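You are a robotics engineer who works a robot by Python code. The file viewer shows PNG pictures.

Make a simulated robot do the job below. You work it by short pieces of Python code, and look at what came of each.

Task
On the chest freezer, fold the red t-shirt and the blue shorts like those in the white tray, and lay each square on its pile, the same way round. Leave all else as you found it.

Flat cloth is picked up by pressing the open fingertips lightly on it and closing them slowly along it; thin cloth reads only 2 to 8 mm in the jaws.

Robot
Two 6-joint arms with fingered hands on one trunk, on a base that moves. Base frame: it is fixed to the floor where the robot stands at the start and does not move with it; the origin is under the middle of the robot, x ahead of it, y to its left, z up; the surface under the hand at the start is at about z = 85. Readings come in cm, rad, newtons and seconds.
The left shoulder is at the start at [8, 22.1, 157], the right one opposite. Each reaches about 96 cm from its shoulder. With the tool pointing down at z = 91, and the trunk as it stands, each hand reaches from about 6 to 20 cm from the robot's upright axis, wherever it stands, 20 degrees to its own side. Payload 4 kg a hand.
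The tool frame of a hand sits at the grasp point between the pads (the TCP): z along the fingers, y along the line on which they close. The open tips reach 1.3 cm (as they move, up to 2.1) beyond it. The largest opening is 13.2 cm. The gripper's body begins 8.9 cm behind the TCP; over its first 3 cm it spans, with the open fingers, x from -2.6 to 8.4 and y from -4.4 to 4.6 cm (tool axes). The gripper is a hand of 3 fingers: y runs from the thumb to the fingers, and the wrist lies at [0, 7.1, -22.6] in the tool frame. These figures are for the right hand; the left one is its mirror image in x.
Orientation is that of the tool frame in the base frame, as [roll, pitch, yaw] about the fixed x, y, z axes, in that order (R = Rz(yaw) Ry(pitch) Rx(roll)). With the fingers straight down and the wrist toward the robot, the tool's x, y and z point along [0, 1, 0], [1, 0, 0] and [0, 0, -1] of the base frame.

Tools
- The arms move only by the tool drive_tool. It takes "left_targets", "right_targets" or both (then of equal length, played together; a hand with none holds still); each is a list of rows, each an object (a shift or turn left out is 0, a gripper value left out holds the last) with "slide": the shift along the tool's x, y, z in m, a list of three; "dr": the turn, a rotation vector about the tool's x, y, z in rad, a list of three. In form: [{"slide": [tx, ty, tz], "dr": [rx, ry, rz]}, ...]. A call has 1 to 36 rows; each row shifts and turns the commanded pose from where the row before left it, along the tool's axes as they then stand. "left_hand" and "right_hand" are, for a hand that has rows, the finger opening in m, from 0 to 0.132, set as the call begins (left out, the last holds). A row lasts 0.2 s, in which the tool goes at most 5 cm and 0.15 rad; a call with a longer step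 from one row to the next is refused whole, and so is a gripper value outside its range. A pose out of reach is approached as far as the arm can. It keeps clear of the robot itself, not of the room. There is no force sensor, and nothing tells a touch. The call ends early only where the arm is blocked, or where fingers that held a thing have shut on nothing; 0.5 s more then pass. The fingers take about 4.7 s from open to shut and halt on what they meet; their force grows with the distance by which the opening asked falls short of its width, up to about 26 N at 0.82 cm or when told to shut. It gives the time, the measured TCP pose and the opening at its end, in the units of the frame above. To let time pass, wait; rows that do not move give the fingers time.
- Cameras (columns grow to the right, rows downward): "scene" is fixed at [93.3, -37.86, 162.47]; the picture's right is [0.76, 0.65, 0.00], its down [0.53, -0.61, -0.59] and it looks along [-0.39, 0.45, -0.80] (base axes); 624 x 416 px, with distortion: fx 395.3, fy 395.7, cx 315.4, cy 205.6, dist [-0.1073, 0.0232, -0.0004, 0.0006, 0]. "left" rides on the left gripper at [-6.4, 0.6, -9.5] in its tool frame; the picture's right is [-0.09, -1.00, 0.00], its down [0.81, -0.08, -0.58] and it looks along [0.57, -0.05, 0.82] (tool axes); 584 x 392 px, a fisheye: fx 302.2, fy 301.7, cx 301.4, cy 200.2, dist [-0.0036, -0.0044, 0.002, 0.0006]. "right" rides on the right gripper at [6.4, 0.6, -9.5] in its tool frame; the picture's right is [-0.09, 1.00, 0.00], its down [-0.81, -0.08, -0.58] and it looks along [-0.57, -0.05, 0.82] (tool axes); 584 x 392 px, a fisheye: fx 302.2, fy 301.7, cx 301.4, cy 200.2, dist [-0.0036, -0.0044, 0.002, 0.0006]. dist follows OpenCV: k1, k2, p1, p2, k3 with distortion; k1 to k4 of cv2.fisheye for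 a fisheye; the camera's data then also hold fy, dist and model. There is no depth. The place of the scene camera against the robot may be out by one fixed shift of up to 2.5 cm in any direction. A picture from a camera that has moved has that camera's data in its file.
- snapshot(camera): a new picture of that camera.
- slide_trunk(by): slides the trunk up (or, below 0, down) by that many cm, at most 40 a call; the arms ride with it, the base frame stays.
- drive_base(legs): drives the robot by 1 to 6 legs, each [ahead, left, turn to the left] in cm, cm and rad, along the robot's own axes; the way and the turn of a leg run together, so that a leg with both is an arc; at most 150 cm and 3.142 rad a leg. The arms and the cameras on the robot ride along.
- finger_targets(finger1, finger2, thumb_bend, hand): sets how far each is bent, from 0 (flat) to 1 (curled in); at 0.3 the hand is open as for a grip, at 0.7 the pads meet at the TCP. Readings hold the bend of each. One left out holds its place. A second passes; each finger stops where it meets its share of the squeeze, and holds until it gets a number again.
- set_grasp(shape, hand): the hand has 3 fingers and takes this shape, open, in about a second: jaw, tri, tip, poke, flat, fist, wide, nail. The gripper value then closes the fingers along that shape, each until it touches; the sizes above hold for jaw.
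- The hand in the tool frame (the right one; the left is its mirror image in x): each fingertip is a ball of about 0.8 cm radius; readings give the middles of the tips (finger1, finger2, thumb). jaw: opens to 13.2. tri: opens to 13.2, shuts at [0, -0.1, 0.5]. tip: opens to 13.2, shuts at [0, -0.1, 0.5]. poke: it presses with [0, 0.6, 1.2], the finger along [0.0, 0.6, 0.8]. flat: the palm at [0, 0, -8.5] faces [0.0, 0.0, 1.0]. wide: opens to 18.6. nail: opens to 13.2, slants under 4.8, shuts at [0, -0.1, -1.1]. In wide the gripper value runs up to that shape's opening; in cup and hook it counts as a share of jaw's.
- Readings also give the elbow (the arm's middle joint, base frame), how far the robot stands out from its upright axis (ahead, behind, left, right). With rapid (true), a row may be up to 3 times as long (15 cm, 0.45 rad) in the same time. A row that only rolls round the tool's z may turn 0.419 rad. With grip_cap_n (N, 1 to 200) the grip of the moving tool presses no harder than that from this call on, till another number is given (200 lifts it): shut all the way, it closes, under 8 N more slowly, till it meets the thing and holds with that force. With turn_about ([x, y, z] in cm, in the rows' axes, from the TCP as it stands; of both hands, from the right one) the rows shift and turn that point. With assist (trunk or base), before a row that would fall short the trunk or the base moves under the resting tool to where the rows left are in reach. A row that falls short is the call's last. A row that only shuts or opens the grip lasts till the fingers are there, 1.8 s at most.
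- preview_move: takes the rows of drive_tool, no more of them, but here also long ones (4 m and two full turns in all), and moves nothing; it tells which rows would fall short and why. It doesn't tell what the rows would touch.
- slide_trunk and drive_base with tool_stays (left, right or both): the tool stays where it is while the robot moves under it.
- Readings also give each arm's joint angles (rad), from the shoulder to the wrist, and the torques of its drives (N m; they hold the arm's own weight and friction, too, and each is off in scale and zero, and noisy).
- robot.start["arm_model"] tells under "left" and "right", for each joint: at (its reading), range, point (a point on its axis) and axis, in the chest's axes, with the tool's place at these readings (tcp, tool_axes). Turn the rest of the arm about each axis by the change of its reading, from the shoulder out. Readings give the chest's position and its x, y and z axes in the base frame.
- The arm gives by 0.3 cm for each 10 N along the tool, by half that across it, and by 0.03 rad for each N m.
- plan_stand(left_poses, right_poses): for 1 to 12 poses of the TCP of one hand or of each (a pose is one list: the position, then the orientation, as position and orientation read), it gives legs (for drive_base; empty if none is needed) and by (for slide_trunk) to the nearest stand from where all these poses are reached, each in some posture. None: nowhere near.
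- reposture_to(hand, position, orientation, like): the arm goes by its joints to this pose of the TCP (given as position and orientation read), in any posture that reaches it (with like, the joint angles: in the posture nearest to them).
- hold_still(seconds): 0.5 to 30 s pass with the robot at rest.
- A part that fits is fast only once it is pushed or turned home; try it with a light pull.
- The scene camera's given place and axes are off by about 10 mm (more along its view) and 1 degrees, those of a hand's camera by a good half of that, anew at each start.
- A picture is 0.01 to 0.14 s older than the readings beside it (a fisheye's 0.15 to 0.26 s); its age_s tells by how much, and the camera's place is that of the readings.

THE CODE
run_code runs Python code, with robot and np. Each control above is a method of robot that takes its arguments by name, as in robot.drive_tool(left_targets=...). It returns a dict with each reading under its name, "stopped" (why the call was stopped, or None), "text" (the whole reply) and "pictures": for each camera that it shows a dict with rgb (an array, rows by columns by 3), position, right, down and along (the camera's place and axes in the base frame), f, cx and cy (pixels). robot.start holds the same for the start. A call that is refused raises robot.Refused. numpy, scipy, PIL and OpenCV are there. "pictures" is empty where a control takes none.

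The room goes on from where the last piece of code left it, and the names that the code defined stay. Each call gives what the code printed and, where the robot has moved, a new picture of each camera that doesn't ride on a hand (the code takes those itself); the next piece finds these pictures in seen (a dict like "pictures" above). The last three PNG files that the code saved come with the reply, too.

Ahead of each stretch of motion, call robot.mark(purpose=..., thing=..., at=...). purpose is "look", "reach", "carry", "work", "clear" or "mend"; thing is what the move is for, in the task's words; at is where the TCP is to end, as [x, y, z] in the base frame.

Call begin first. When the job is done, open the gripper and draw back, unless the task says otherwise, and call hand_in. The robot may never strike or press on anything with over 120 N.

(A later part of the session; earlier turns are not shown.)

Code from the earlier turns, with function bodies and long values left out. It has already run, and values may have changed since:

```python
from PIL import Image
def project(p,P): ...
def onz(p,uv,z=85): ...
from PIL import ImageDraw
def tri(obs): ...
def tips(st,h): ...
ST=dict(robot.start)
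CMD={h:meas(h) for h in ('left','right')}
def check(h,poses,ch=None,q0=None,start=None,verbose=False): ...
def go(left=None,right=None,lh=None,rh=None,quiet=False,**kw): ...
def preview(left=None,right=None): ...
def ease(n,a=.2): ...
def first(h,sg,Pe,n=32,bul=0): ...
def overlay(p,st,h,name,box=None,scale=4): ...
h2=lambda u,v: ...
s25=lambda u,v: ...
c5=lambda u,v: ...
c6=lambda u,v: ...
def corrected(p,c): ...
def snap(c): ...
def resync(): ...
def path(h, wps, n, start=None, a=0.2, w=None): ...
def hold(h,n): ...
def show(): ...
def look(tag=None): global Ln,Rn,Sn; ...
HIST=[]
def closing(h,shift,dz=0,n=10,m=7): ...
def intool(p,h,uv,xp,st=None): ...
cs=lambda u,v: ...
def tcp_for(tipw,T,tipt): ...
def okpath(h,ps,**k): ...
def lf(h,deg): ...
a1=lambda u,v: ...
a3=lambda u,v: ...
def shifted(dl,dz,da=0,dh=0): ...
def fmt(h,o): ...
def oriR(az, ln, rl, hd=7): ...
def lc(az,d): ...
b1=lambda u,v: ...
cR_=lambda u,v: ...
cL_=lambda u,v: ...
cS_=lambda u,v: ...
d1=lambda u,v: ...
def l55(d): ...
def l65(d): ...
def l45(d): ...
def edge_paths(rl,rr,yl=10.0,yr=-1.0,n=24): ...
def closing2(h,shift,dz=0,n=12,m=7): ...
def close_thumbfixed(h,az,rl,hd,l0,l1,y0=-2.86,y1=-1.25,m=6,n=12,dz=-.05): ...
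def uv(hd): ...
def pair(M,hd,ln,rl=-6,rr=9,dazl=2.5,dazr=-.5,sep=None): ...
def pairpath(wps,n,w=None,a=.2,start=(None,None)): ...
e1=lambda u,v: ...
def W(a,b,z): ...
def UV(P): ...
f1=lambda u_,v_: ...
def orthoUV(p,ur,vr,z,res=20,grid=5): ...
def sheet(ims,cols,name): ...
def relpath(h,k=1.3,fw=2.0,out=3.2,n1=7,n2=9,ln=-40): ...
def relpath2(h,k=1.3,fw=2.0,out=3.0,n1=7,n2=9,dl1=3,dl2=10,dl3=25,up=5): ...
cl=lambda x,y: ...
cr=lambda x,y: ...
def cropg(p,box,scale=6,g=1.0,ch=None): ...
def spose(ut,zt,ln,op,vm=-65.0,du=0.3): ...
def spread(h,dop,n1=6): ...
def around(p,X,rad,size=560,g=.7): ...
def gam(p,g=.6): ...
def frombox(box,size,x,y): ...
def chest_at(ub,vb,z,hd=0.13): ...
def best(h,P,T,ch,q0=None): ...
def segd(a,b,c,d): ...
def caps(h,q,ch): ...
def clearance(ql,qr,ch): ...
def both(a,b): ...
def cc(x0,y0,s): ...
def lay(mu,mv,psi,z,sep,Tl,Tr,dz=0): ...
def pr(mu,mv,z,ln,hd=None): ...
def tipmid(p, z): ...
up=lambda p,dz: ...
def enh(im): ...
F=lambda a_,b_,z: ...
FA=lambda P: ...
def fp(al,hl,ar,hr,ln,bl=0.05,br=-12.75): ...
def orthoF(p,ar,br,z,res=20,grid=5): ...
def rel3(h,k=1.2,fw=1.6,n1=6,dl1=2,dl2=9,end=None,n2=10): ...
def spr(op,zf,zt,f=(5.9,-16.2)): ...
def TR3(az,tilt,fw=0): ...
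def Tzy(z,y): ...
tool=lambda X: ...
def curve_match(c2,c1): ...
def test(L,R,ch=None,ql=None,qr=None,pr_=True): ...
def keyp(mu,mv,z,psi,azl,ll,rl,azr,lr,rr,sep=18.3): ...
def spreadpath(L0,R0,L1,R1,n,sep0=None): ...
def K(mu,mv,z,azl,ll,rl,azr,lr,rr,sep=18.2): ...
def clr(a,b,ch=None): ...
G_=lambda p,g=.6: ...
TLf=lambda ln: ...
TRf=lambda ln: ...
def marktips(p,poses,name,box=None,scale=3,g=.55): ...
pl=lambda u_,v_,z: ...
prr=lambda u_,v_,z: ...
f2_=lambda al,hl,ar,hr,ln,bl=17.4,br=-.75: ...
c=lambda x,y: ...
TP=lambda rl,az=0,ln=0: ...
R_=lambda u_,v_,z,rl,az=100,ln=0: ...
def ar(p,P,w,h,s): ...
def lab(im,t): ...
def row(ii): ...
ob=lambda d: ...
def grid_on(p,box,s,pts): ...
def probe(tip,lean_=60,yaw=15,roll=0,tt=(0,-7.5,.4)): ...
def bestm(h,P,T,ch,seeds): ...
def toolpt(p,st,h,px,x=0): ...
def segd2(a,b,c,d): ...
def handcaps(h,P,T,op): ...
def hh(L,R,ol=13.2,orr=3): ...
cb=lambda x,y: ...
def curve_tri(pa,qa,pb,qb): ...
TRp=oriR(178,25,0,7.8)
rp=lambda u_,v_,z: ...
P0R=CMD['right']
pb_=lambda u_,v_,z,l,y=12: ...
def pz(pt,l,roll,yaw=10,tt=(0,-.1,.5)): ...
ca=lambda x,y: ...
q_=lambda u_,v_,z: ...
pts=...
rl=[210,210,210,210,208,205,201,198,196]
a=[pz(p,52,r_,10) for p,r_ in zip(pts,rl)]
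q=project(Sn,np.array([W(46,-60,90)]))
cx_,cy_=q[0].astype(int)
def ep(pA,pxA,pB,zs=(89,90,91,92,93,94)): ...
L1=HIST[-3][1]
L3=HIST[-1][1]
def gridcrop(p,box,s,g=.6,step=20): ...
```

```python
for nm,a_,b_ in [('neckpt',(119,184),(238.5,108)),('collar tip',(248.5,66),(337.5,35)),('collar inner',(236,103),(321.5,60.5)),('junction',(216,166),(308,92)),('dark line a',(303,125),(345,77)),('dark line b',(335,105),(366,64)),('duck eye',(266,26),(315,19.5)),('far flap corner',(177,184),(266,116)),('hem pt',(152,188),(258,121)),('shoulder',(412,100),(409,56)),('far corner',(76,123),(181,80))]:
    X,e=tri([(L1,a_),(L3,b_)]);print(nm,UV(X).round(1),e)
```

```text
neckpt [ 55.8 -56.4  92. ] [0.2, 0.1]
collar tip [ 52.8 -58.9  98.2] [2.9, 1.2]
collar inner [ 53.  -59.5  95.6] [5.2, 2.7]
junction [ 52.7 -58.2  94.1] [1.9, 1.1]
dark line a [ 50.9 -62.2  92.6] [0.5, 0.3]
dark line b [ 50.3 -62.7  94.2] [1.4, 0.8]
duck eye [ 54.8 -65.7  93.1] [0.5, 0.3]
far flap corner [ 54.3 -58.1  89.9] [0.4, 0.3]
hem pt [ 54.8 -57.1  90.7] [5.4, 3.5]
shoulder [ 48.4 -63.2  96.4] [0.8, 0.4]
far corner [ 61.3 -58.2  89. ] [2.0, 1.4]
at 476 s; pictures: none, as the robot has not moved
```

```python
G=pz((46.95,-58.9,92.35),58,118,10)
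def tipsat(ps,o):
    P,T=ps;return [UV(P+T@np.array(t)).round(1) for t in ([-1.2,o/2+.8,.45],[1.2,o/2+.8,.45],[0,-o/2-.95,.45])]
print(tipsat(G,2.5))
w4=[pz((47.6,-54.2,94.2),56,140,10),pz((46.85,-57.2,92.6),58,118,10)]
a=path('left',w4,14)
print(both(a,[CMD['right']]*len(a)),min(hh(p,CMD['right'],2.5,0) for p in a),hh(G,CMD['right'],2.5,0))
for p in a[6:]: print(tipsat(p,2.5))
```

```text
[array([ 47.1, -60.2,  94.5]), array([ 49.1, -59.2,  93.5]), array([ 45.8, -58.1,  90.8])]
left n 14 maxerr 0.000 margin 0.20 j6 row2 step 1.1cm 0.122rad dq 0.10 qend [-0.5  -0.03  0.    1.41  0.49 -1.42 -0.65]
right n 14 maxerr 0.000 margin 0.31 j4 row0 step 0.0cm 0.000rad dq 0.00 qend [-0.17 -0.49  0.    2.01 -0.38 -0.61 -2.5 ]
clearance (np.float64(5.5), 'tips', 'tips')
True (2.7, 'f1', 'f2') (1.4, 'f1', 'f2')
[array([ 50. , -53.7,  96.7]), array([ 50.7, -52.3,  94.9]), array([ 46.3, -52.8,  94.4])]
[array([ 49.4, -54.4,  96.5]), array([ 50.4, -53. ,  94.8]), array([ 46.1, -53.1,  93.9])]
[array([ 48.9, -55. ,  96.3]), array([ 50.1, -53.7,  94.7]), array([ 45.9, -53.5,  93.3])]
[array([ 48.4, -55.7,  96. ]), array([ 49.9, -54.5,  94.5]), array([ 45.8, -54. ,  92.8])]
[array([ 47.9, -56.6,  95.6]), array([ 49.5, -55.5,  94.3]), array([ 45.8, -54.8,  92.1])]
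[array([ 47.4, -57.6,  95.1]), array([ 49.2, -56.6,  94. ]), array([ 45.7, -55.6,  91.5])]
[array([ 47.1, -58.2,  94.8]), array([ 49.1, -57.3,  93.8]), array([ 45.7, -56.2,  91.2])]
[array([ 47. , -58.5,  94.7]), array([ 49. , -57.5,  93.8]), array([ 45.7, -56.4,  91.1])]
at 476 s; pictures: none, as the robot has not moved
```

```python
robot.mark(purpose='mend',thing='red t-shirt hem corner',at=[float(x) for x in G[0]])
r=go(left=a)
look();show()
L4=Ln
gridcrop(Ln,(200,80,460,330),4).save('a.png')
cropg(Sn,(60,340,150,416),12,0.6).save('b.png')
```

```text
t 478.9 stopped None
  left [ 54.11 -50.04  93.01] err [ 0.   -0.1   0.07] rot 0.003 open 2.52
  right [ 56.72 -57.06  97.68] err [ 0.05 -0.02 -0.12] rot 0.005 open 0.0
left [[-1.21, 1.97, 0.44], [1.19, 2.04, 0.43], [0.03, -2.22, 0.46]] [0.63, 0.63, 0.62] [-0.23, 7.01, -0.47, 8.51, 0.42, 0.1, -0.21] tipz [94.73 93.84 91.09]
right [[1.22, 0.46, 0.75], [-1.24, 0.59, 0.5], [-0.01, -0.98, 0.51]] [0.71, 0.7, 0.7] [-0.04, -2.16, -1.48, 8.59, -0.1, 0.74, 0.01] tipz [96.67 97.23 97.44]
at 479 s; pictures: scene, right.png, a.png, b.png
```

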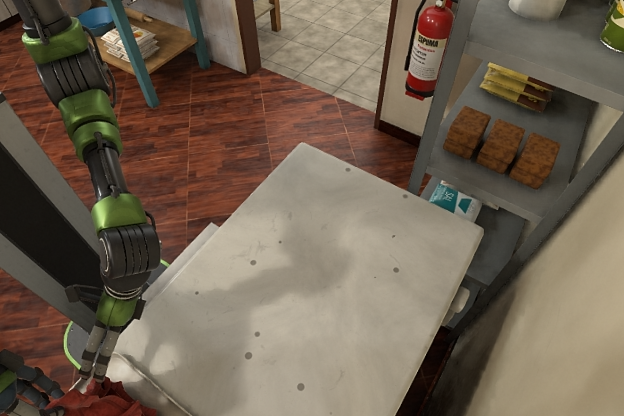

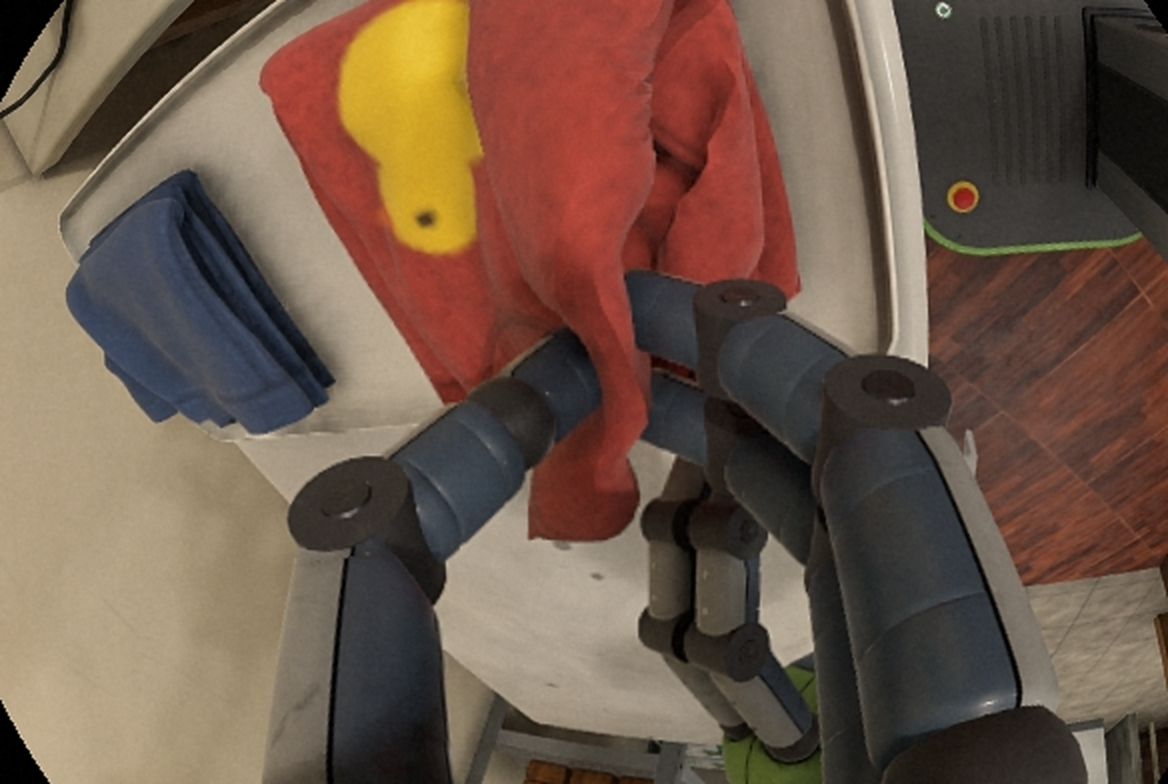

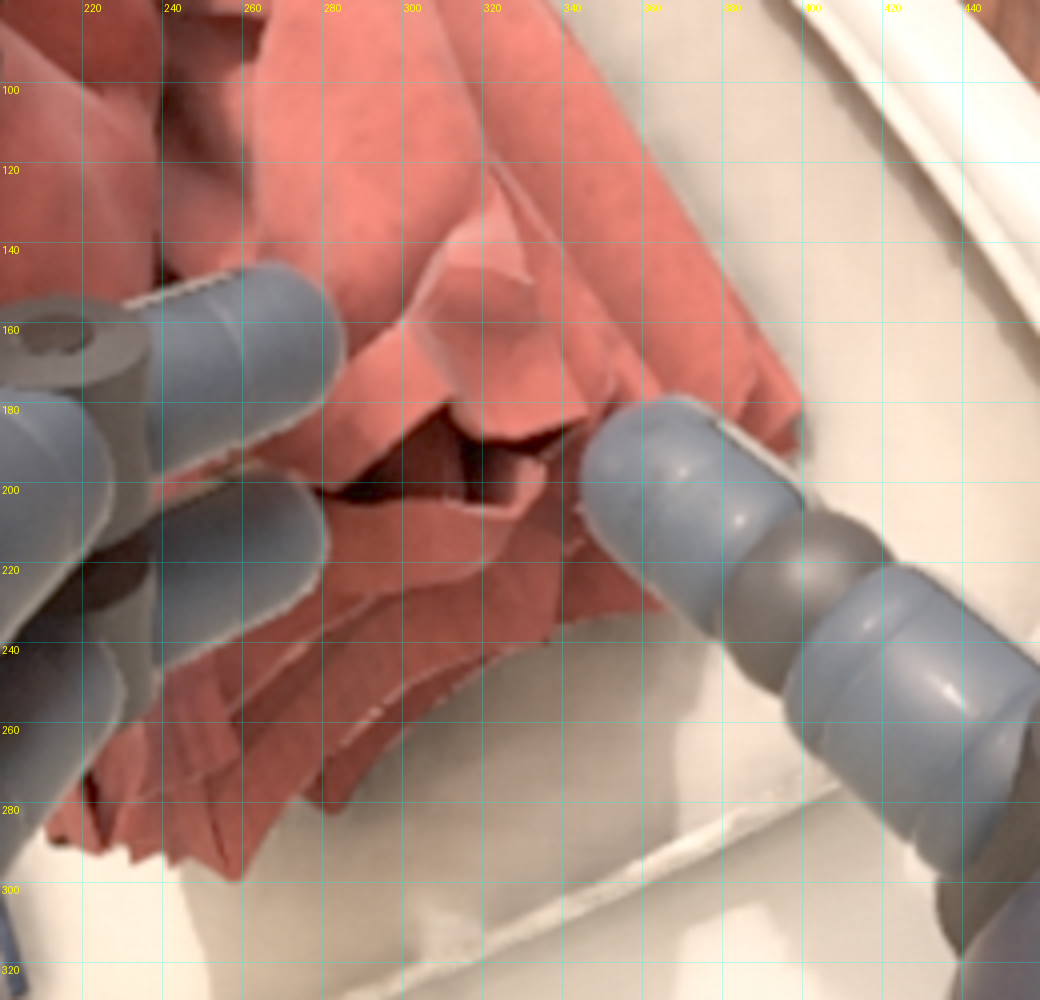

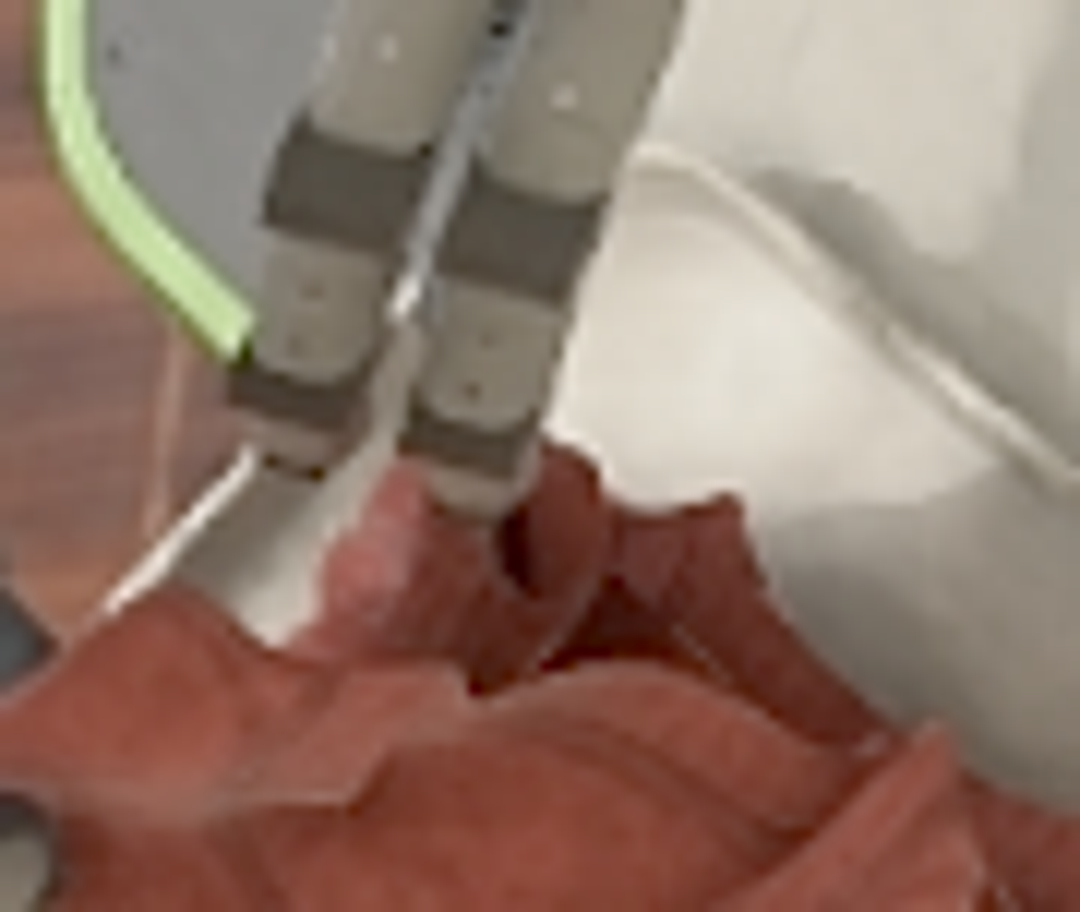

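```python
for nm,a_,b_ in [('tip',(378.5,151.5),(346,183)),('tip2',(382.5,138),(332,148)),('kink',(354,135.5),(311,181)),('apex',(339.5,121.5),(283,203)),('fold',(357,150),(335,196)),('fold2',(356,163),(328,208)),('seam',(365,116),(322,121))]:
    X,e=tri([(L3,a_),(L4,b_)]);print(nm,UV(X).round(1),e)
print(tipsat(CMD['left'],2.5))
```

```text
tip [ 46.4 -58.5  91. ] [9.3, 14.2]
tip2 [ 46.3 -60.4  90.5] [4.9, 7.4]
kink [ 48.3 -59.7  90.3] [2.0, 2.8]
apex [ 49.8 -59.3  91.3] [3.1, 4.1]
fold [ 47.7 -58.6  90.1] [5.9, 8.5]
fold2 [ 47.6 -57.5  90.9] [0.9, 1.3]
seam [ 47.3 -64.2  87.7] [1.0, 1.3]
[array([ 47. , -58.5,  94.7]), array([ 49. , -57.5,  93.8]), array([ 45.7, -56.4,  91.1])]
at 479 s; pictures: none, as the robot has not moved
```

```python
L4=snap('left')
box=(240,100,400,260);s=7
im=gridcrop(L4,box,s,.7);d=ImageDraw.Draw(im)
cols=[(0,255,0),(255,255,0),(0,255,255),(255,0,255),(255,255,255),(0,0,255)]
for (nm,a_),c in zip([('tip',(378.5,151.5)),('tip2',(382.5,138)),('kink',(354,135.5)),('apex',(339.5,121.5)),('fold2',(356,163)),('seam',(365,116))],cols):
    for z in (90,91,92,93,94):
        X=onz(L3,a_,z)[0];x,y=(project(L4,X[None])[0]-box[:2]+.5)*s
        d.ellipse([x-3,y-3,x+3,y+3],fill=c);d.text((x+4,y-4),f'{nm}{z}',fill=c)
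im.save('a.png')
box=(60,340,150,416);s=12
im=cropg(Sn,box,s,.6);d=ImageDraw.Draw(im)
for t in tips(ST,'left'):
    x,y=(project(Sn,t[None])[0]-box[:2]+.5)*s;d.ellipse([x-5,y-5,x+5,y+5],fill=(0,255,0))
for t in tips(ST,'right'):
    x,y=(project(Sn,t[None])[0]-box[:2]+.5)*s;d.ellipse([x-5,y-5,x+5,y+5],fill=(0,255,255))
for (nm,a_),c in zip([('a',(346,183)),('b',(332,148)),('c',(311,181)),('d',(283,203)),('e',(322,121))],cols):
    for z in (90,91,92,93):
        X=onz(L4,a_,z)[0];x,y=(project(Sn,X[None])[0]-box[:2]+.5)*s
        d.ellipse([x-3,y-3,x+3,y+3],fill=c);d.text((x+4,y-4),f'{nm}{z}',fill=c)
im.save('b.png')
```

```text
at 479 s; pictures: a.png, b.png
```

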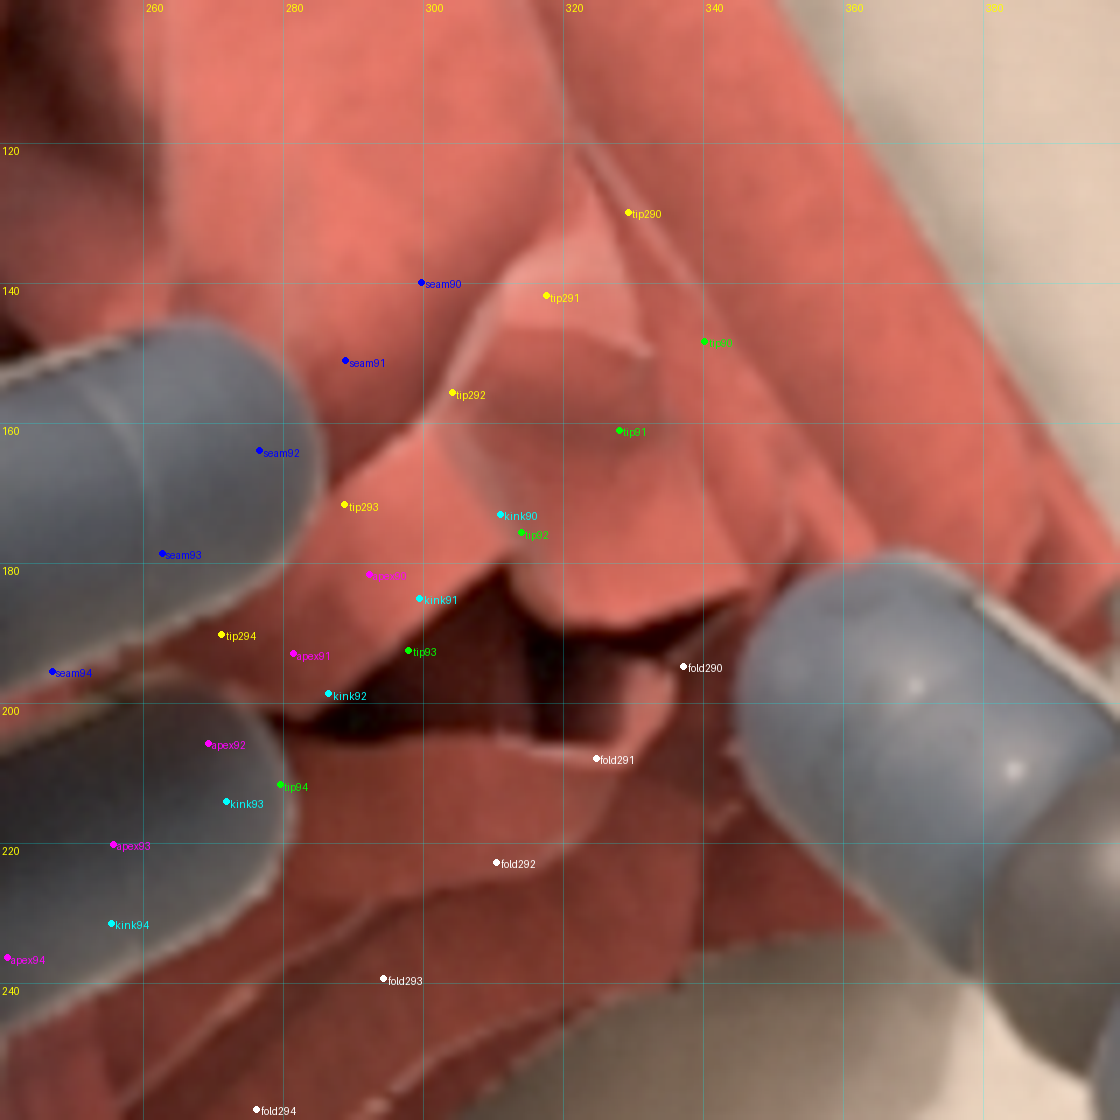

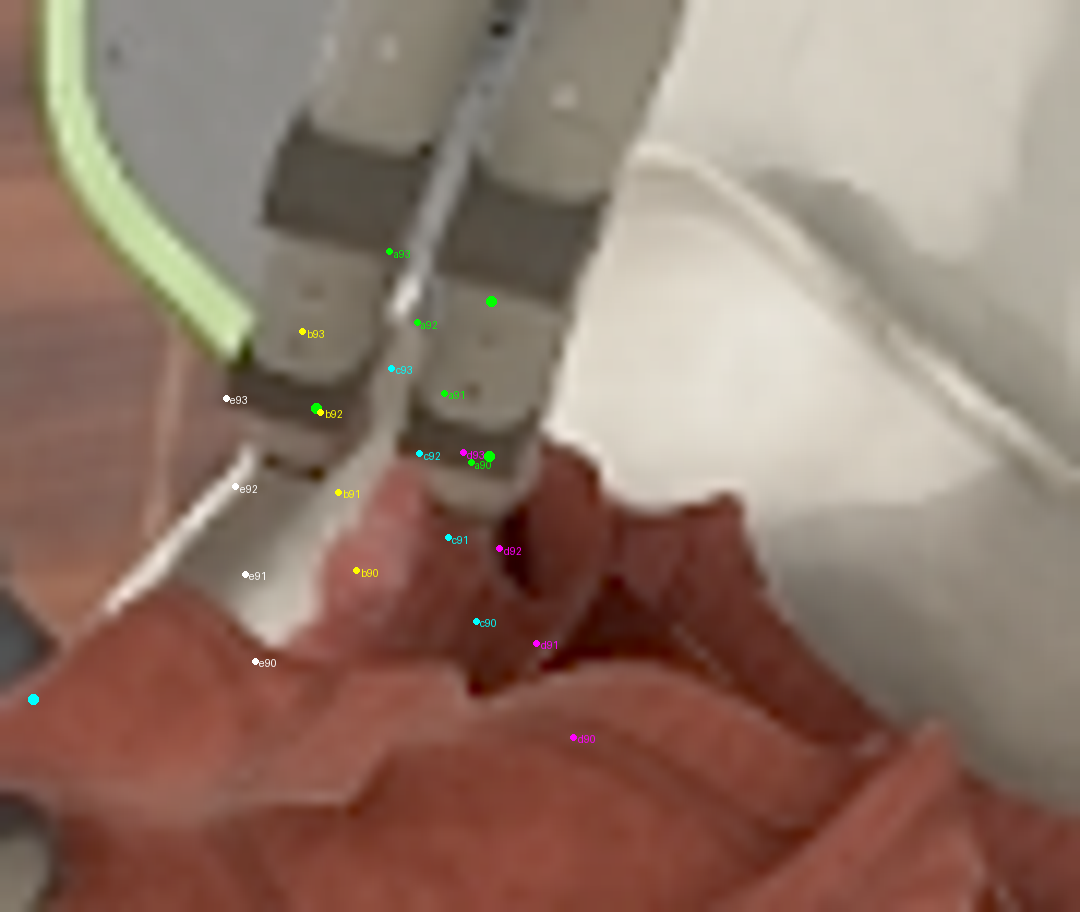

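```python
def avg(cam,n=6):
    ps=[snap(cam) for i in range(n)];p=dict(ps[0]);p['rgb']=np.mean([q['rgb'] for q in ps],0).astype(np.uint8);return p
L4=avg('left')
cropg(L4,(255,110,385,260),8,.7,ch=1).save('a.png')
cropg(L3,(320,95,400,185),12,.7,ch=1).save('b.png')
print([(i,h[0]['clock']) for i,h in enumerate(HIST)][-14:])
ims=[cropg(HIST[i][1],(230,100,450,320),3,.65) for i in (-10,-9,-8,-7)]
S=Image.new('RGB',(1320,1320))
for k,im in enumerate(ims):S.paste(im,((k%2)*660,(k//2)*660))
S.save('c.png')
```

```text
[(99, 439.6), (100, 442.8), (101, 447.3), (102, 449.8), (103, 454.2), (104, 459.5), (105, 463.0), (106, 465.7), (107, 465.7), (108, 468.1), (109, 471.9), (110, 473.3), (111, 475.7), (112, 478.9)]
at 479 s; pictures: a.png, b.png, c.png
```

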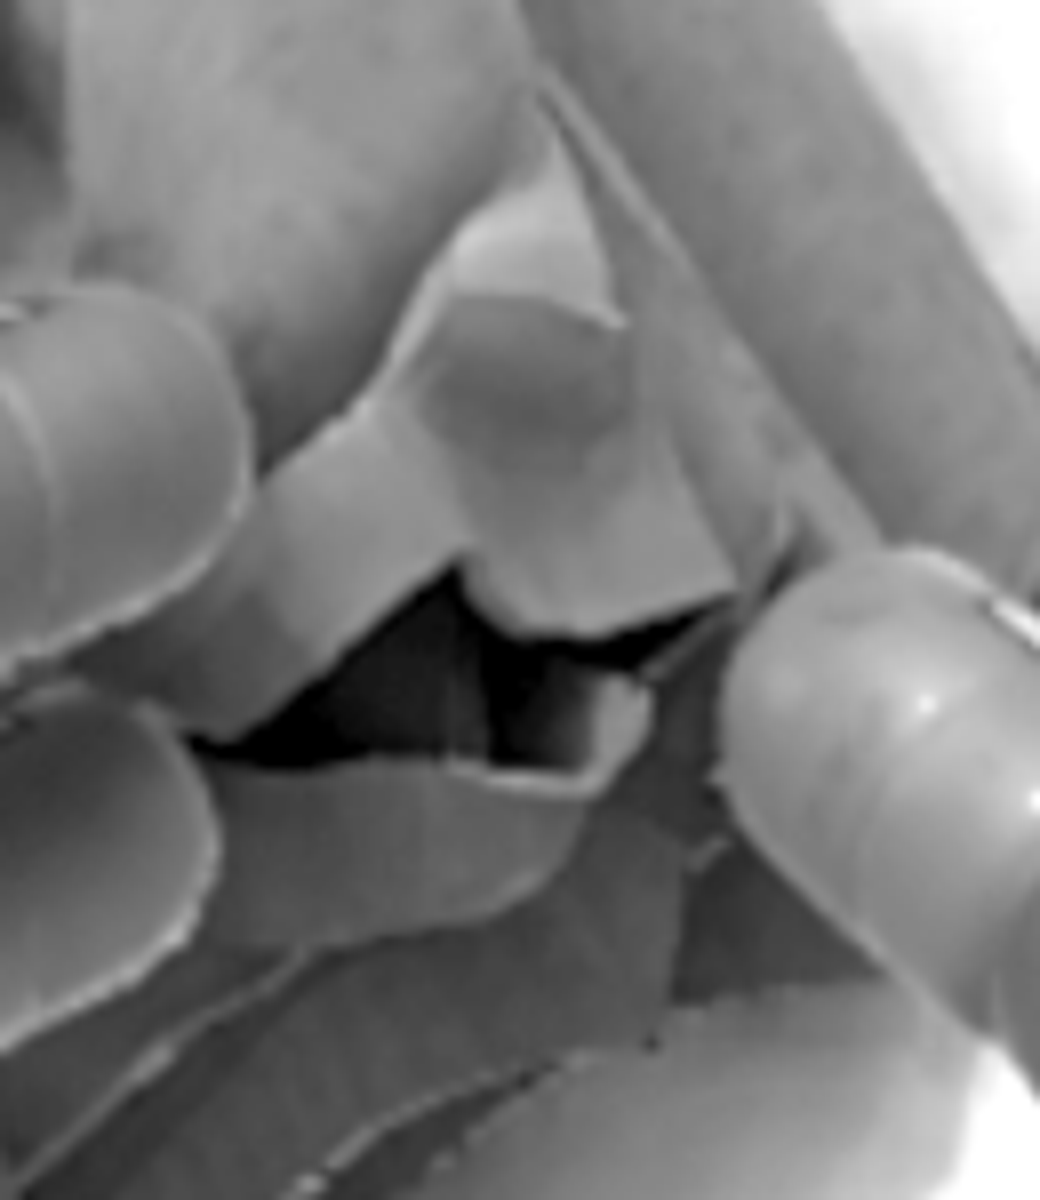

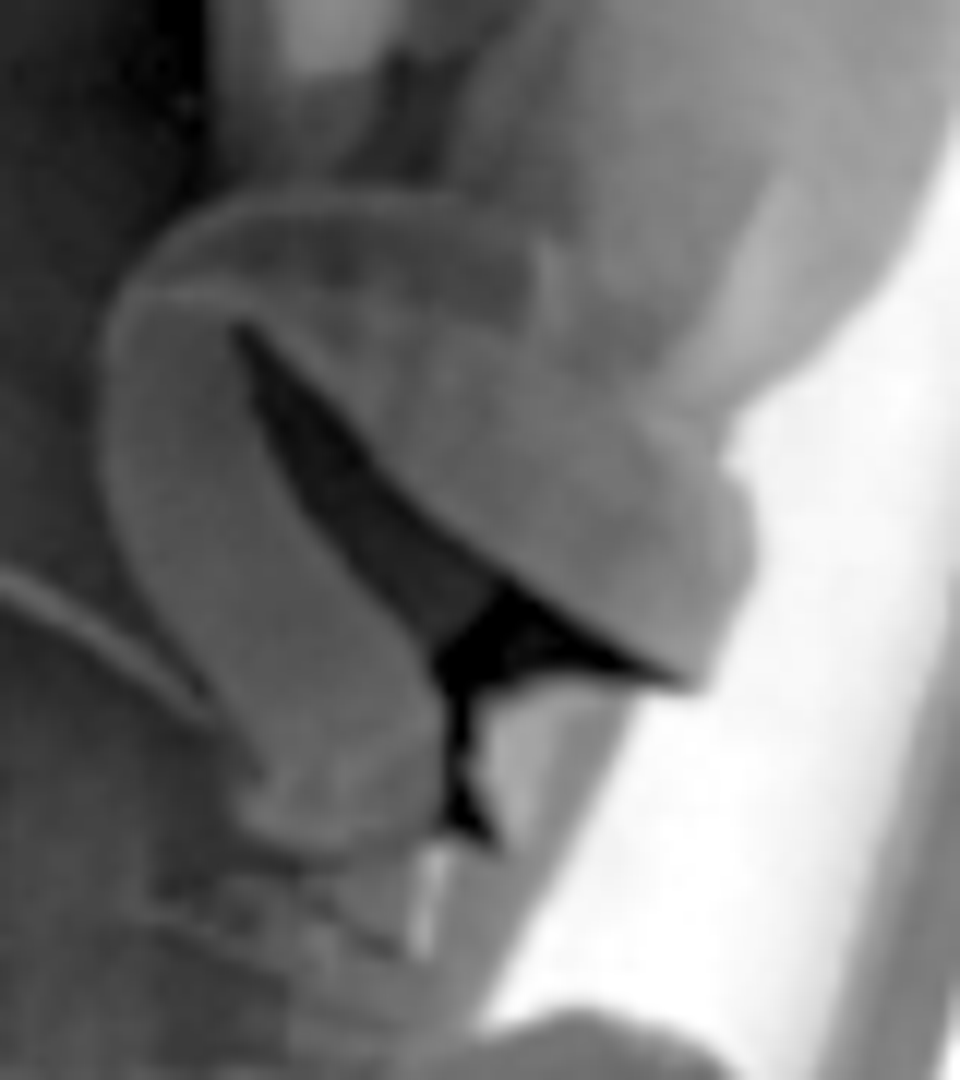

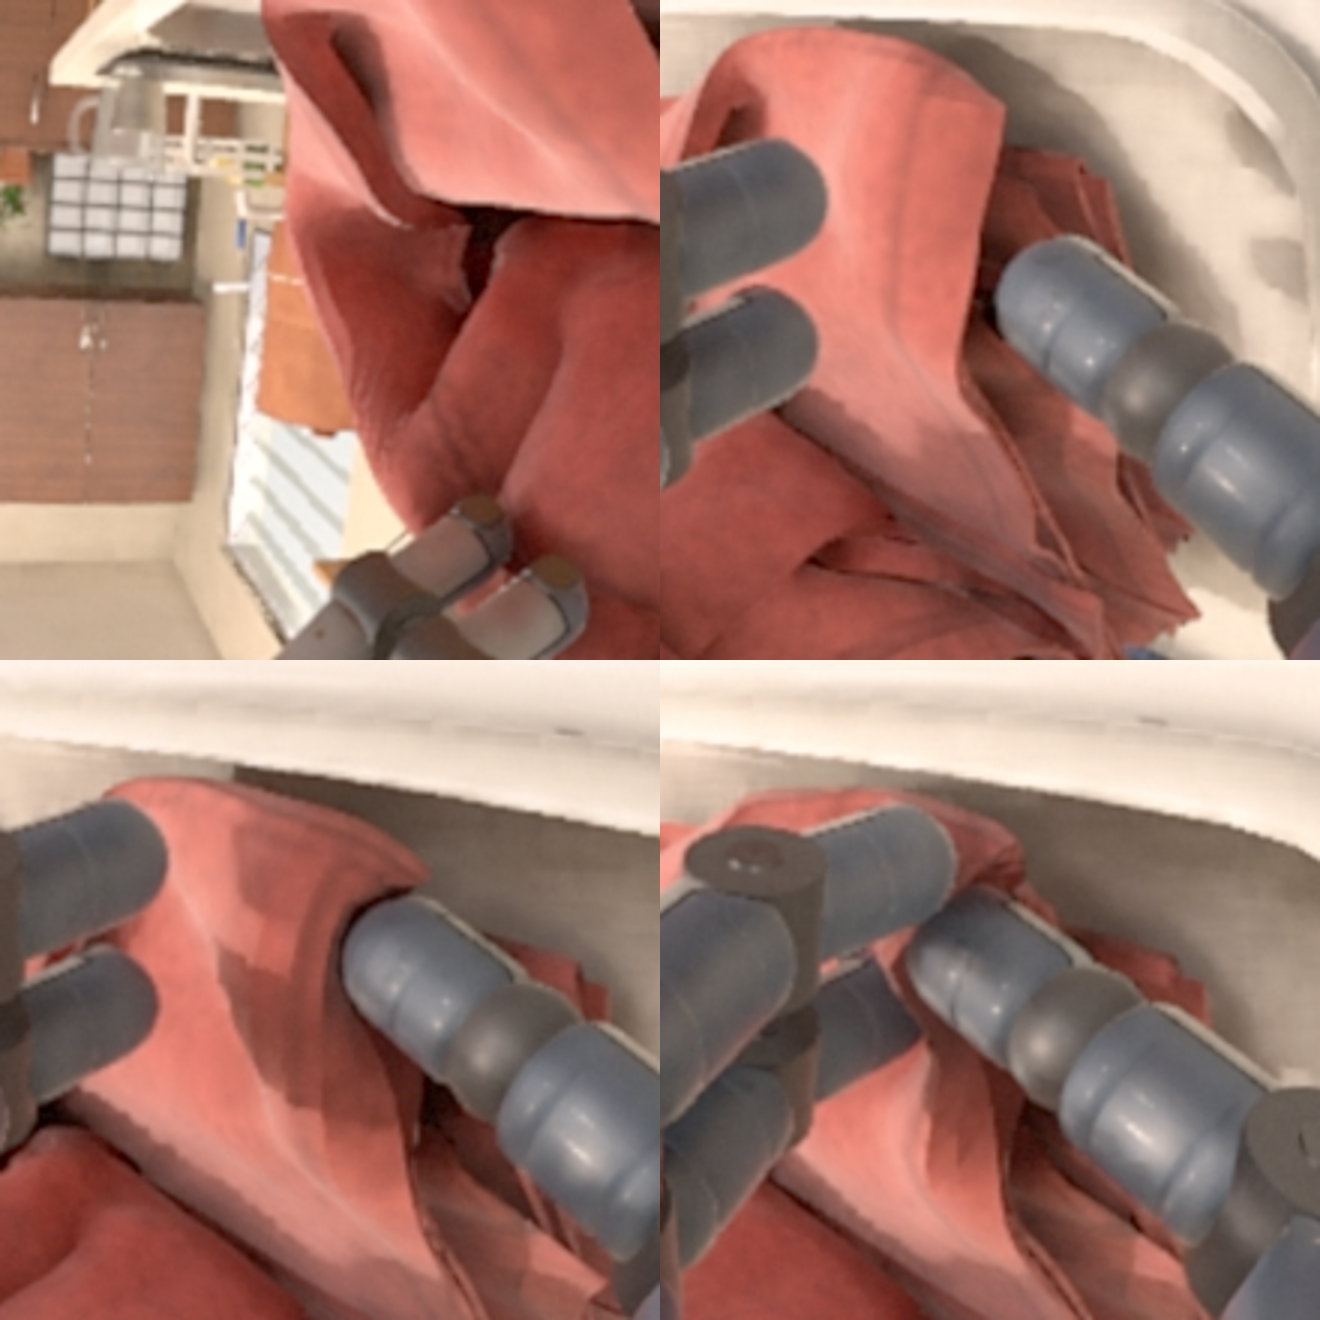

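```python
P,T=CMD['right']
pin=UV(P+T@np.array([0,-.2,.55]));print('pinch',pin)
print('orig pinch',UV(P0R+TRp@np.array([0,-.2,.55])) if not isinstance(P0R,tuple) else P0R)
def tipsR(ps,o):
    P,T=ps;return [UV(P+T@np.array(t)).round(1) for t in ([1.2,o/2+.55,.55],[-1.2,o/2+.55,.55],[0,-o/2-.95,.5])]
def pr(pt,ln,rl=0,az=178):
    T=oriR(az,ln,rl,7.8);return tcp_for(W(*pt),T,(0,-.2,.55)),T
for ln in (25,35,45,55,65):
  for rl in (0,10,-10):
    w=[pr((47.9,-63.6,95.5),16+(ln-16)*.45,rl*.5+2),pr((47.1,-62.9,93.2),ln,rl)]
    b=path('right',w,14);print(ln,rl,end=' ');check('right',b)
print(ST['trunk travel left (down, up)'],ST['right_elbow'],ST['stands out'])
```

```text
pinch [ 48.74 -64.2   97.32]
orig pinch (array([ 54.62, -55.76,  91.78]), array([[-0.02, -0.91,  0.42],
       [-1.  ,  0.05,  0.06],
       [-0.07, -0.42, -0.91]]))
25 0 right n 14 maxerr 0.000 margin 0.31 j4 row0 step 0.4cm 0.020rad dq 0.08 qend [-0.39 -0.54  0.    1.84 -1.14 -0.5  -1.74]
25 10 right n 14 maxerr 0.000 margin 0.31 j4 row0 step 0.4cm 0.016rad dq 0.08 qend [-0.2  -0.56  0.    1.85 -0.85 -0.28 -1.94]
25 -10 right n 14 maxerr 0.000 margin 0.31 j4 row0 step 0.5cm 0.028rad dq 0.09 qend [-0.56 -0.5   0.    1.8  -1.24 -0.72 -1.75]
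35 0 right n 14 maxerr 0.000 margin 0.31 j4 row0 step 0.5cm 0.031rad dq 0.15 qend [-0.47 -0.57  0.    1.75 -1.68 -0.56 -1.17]
35 10 right n 14 maxerr 0.000 margin 0.31 j4 row0 step 0.4cm 0.031rad dq 0.23 qend [-0.29 -0.59  0.    1.76 -1.84 -0.34 -0.9 ]
35 -10 right n 14 maxerr 0.000 margin 0.31 j4 row0 step 0.5cm 0.039rad dq 0.13 qend [-0.63 -0.53  0.    1.72 -1.61 -0.75 -1.35]
45 0 right n 14 maxerr 0.000 margin 0.31 j4 row0 step 0.4cm 0.046rad dq 0.22 qend [-0.56 -0.56  0.    1.63 -2.01 -0.75 -0.8 ]
45 10 right n 14 maxerr 0.000 margin 0.31 j4 row0 step 0.4cm 0.046rad dq 0.30 qend [-0.4  -0.58  0.    1.64 -2.19 -0.61 -0.5 ]
45 -10 right n 14 maxerr 0.000 margin 0.31 j4 row0 step 0.5cm 0.052rad dq 0.19 qend [-0.7  -0.53  0.    1.6  -1.92 -0.88 -1.03]
55 0 right n 14 maxerr 0.000 margin 0.31 j4 row0 step 0.5cm 0.062rad dq 0.29 qend [-0.65 -0.53  0.    1.47 -2.19 -1.   -0.58]
55 10 right n 14 maxerr 0.000 margin 0.31 j4 row0 step 0.4cm 0.061rad dq 0.36 qend [-0.54 -0.54  0.    1.48 -2.27 -0.92 -0.35]
55 -10 right n 14 maxerr 0.000 margin 0.31 j4 row0 step 0.5cm 0.066rad dq 0.25 qend [-0.75 -0.5   0.    1.45 -2.14 -1.06 -0.79]
65 0 right n 14 maxerr 0.000 margin 0.31 j4 row0 step 0.5cm 0.077rad dq 0.36 qend [-0.71 -0.46  0.    1.27 -2.3  -1.25 -0.44]
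65 10 right n 14 maxerr 0.000 margin 0.31 j4 row0 step 0.5cm 0.077rad dq 0.42 qend [-0.66 -0.47  0.    1.28 -2.29 -1.23 -0.26]
65 -10 right n 14 maxerr 0.000 margin 0.31 j4 row0 step 0.5cm 0.081rad dq 0.32 qend [-0.76 -0.44  0.    1.25 -2.31 -1.27 -0.61]
[-83.3, 0.7] [11.4, -68.9, 123.3] [45.0, 29.0, 32.0, 30.0]
at 479 s; pictures: none, as the robot has not moved
```

```python
n=16
wl=[pz((46.9,-54.2,93.6),58,120,10),pz((47.2,-50.5,95.5),56,130,10)]
a=path('left',wl,9);a=a+[a[-1]]*(n-9)
wr=[pr((47.9,-63.6,95.7),31,3),pr((47.15,-62.9,93.6),50,0)]
b=[CMD['right']]*2+path('right',wr,n-2)
print(both(a,b),min(hh(p,q,2.5,0) for p,q in zip(a,b)),tipsR(b[-1],0))
robot.mark(purpose='mend',thing='red t-shirt top half',at=[float(x) for x in b[-1][0]])
r=go(left=a,right=b)
look();show()
cropg(Sn,(20,330,180,416),7,0.7).save('b.png')
```

```text
left n 16 maxerr 0.000 margin 0.33 j6 row8 step 1.0cm 0.043rad dq 0.05 qend [-0.3  -0.08  0.    1.55  0.54 -1.68 -0.6 ]
right n 16 maxerr 0.000 margin 0.31 j4 row0 step 0.4cm 0.054rad dq 0.26 qend [-0.61 -0.55  0.    1.57 -2.11 -0.86 -0.69]
clearance (np.float64(5.7), 'tips', 'tips')
True (2.9, 'f1', 'f2') [array([ 46.5, -64. ,  92.9]), array([ 46.8, -61.6,  93.2]), array([ 47.6, -63. ,  94.2])]
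t 482.5 stopped None
  left [ 53.55 -43.36  95.9 ] err [-0.01 -0.11  0.06] rot 0.004 open 2.52
  right [ 54.7  -55.95  93.66] err [-0.    0.01 -0.14] rot 0.008 open 0.0
left [[-1.21, 1.97, 0.44], [1.19, 2.04, 0.43], [0.03, -2.22, 0.46]] [0.63, 0.63, 0.62] [0.4, 6.6, -0.7, 8.1, 0.56, -0.14, -0.22] tipz [97.55 96.33 94.21]
right [[1.2, 0.56, 0.56], [-1.25, 0.55, 0.51], [-0.01, -0.98, 0.51]] [0.71, 0.71, 0.7] [0.3, -3.74, -1.16, 6.33, -0.6, -0.75, 0.15] tipz [92.71 93.09 94.07]
at 482 s; pictures: scene, left.png, right.png, b.png
```

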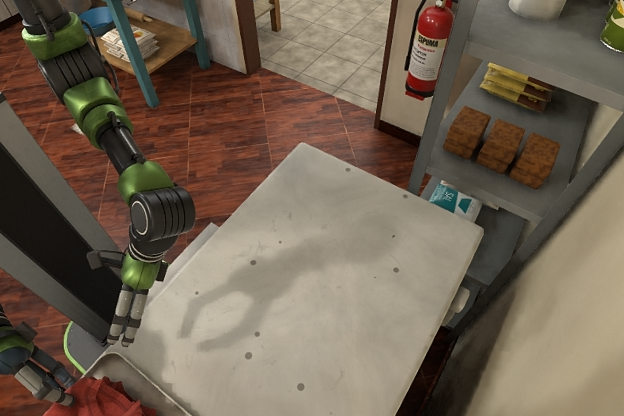

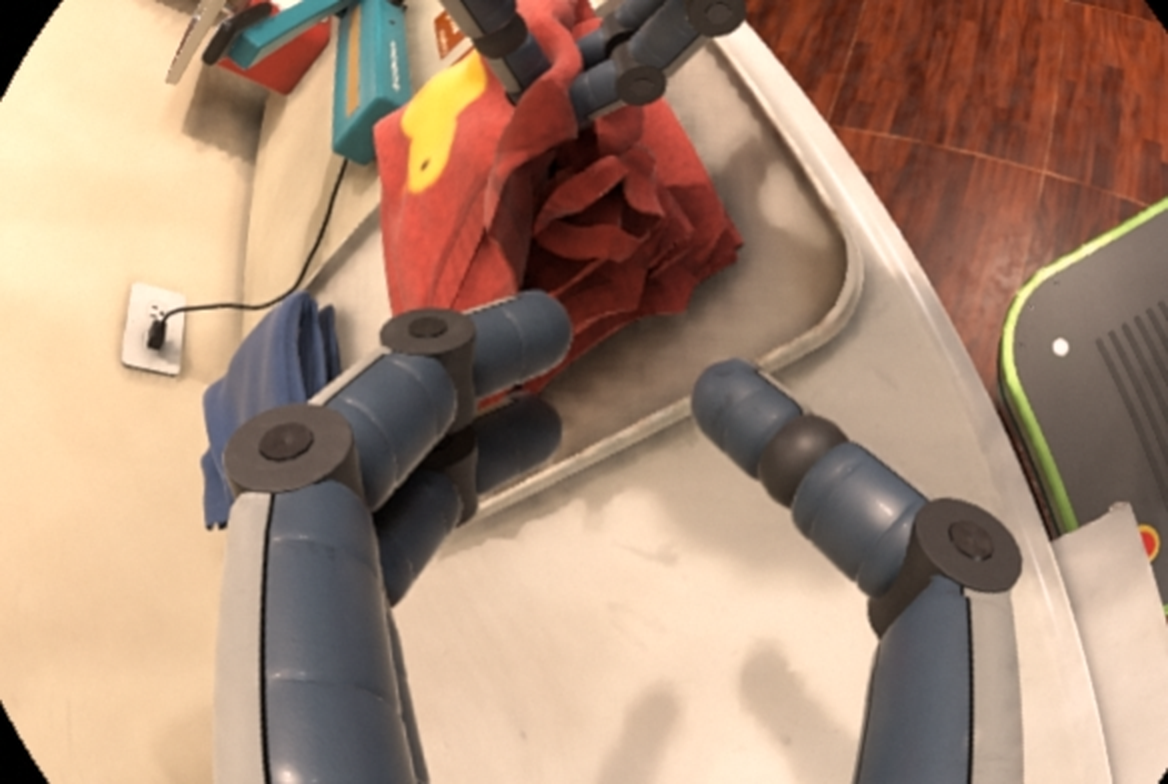

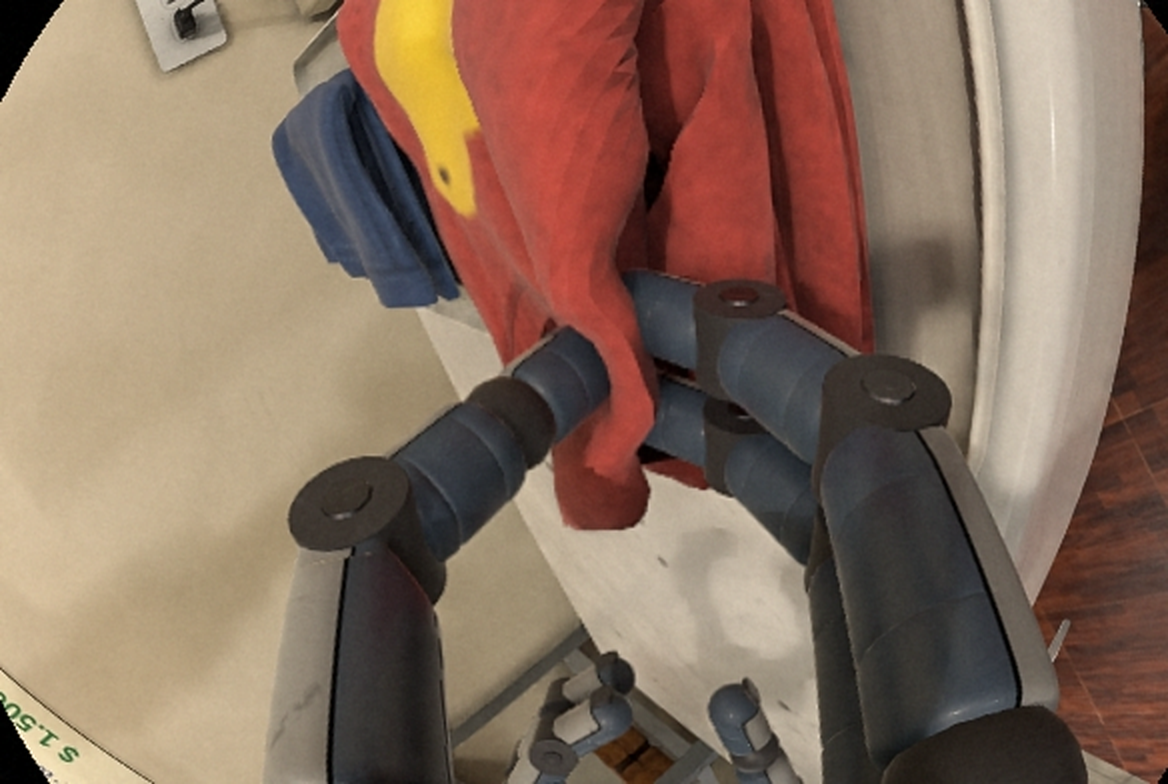

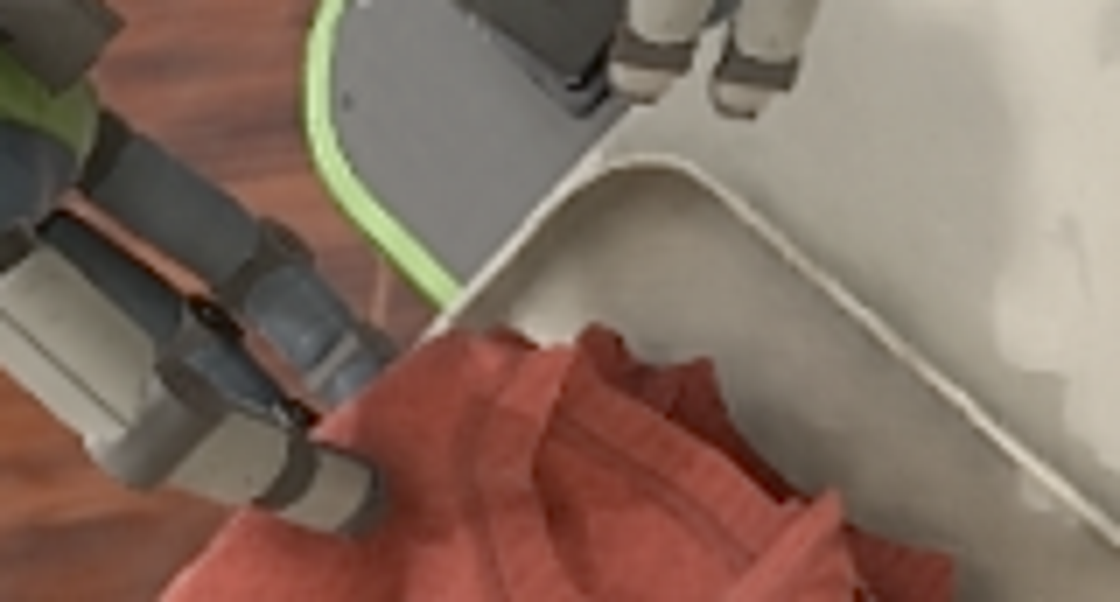

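```python
P,T=CMD['right']
sh=[.3,.75,1.15,1.25,1.25,1.25,1.25,1.25,1.25,1.25,1.25]
du=[0,-.1,-.5,-1.2,-2.2,-3.4,-4.6,-5.6,-6.3,-6.7,-6.8]
dz=[0.05,.1,.15,.2,.25,.4,.9,1.8,2.8,3.6,3.9]
b=[(P-T[:,1]*s_+W(d_,0,z_),T) for s_,d_,z_ in zip(sh,du,dz)]
print(both([CMD['left']]*len(b),b))
for p in b[3::2]:print(tipsR(p,2.5))
robot.mark(purpose='clear',thing='red t-shirt',at=[float(x) for x in b[-1][0]])
r=go(right=b,rh=2.6)
look();show()
cropg(Sn,(20,330,180,416),7,0.7).save('b.png')
```

```text
left n 11 maxerr 0.000 margin 0.33 j6 row0 step 0.0cm 0.000rad dq 0.00 qend [-0.3  -0.08  0.    1.55  0.54 -1.68 -0.6 ]
right n 11 maxerr 0.000 margin 0.43 j2 row10 step 1.3cm 0.000rad dq 0.11 qend [-1.13 -0.72  0.    1.8  -1.73 -1.27 -0.93]
clearance (np.float64(9.4), 'tips', 'tips')
True
[array([ 45.3, -64. ,  93.1]), array([ 45.6, -61.6,  93.4]), array([ 48. , -63.5,  96.3])]
[array([ 43.1, -64. ,  93.3]), array([ 43.4, -61.6,  93.6]), array([ 45.8, -63.5,  96.5])]
[array([ 40.9, -64. ,  94.7]), array([ 41.2, -61.6,  95. ]), array([ 43.6, -63.5,  97.9])]
[array([ 39.8, -64. ,  96.5]), array([ 40.1, -61.6,  96.8]), array([ 42.5, -63.5,  99.7])]
t 485.7 stopped None
  left [ 53.56 -43.38  95.9 ] err [-0.   -0.13  0.06] rot 0.005 open 2.52
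  right [ 48.74 -56.96  98.5 ] err [-0.04  0.03 -0.15] rot 0.008 open 2.73
left [[-1.21, 1.97, 0.44], [1.19, 2.04, 0.43], [0.03, -2.22, 0.46]] [0.63, 0.63, 0.62] [0.06, 6.31, -0.53, 8.64, 0.54, -0.1, -0.16] tipz [97.55 96.33 94.21]
right [[1.18, 2.06, 0.48], [-1.18, 2.13, 0.58], [-0.03, -2.23, 0.46]] [0.62, 0.62, 0.62] [0.43, -6.98, -1.99, 6.0, -0.7, -0.67, 0.11] tipz [96.48 96.68 99.89]
at 486 s; pictures: scene, left.png, right.png, b.png
```

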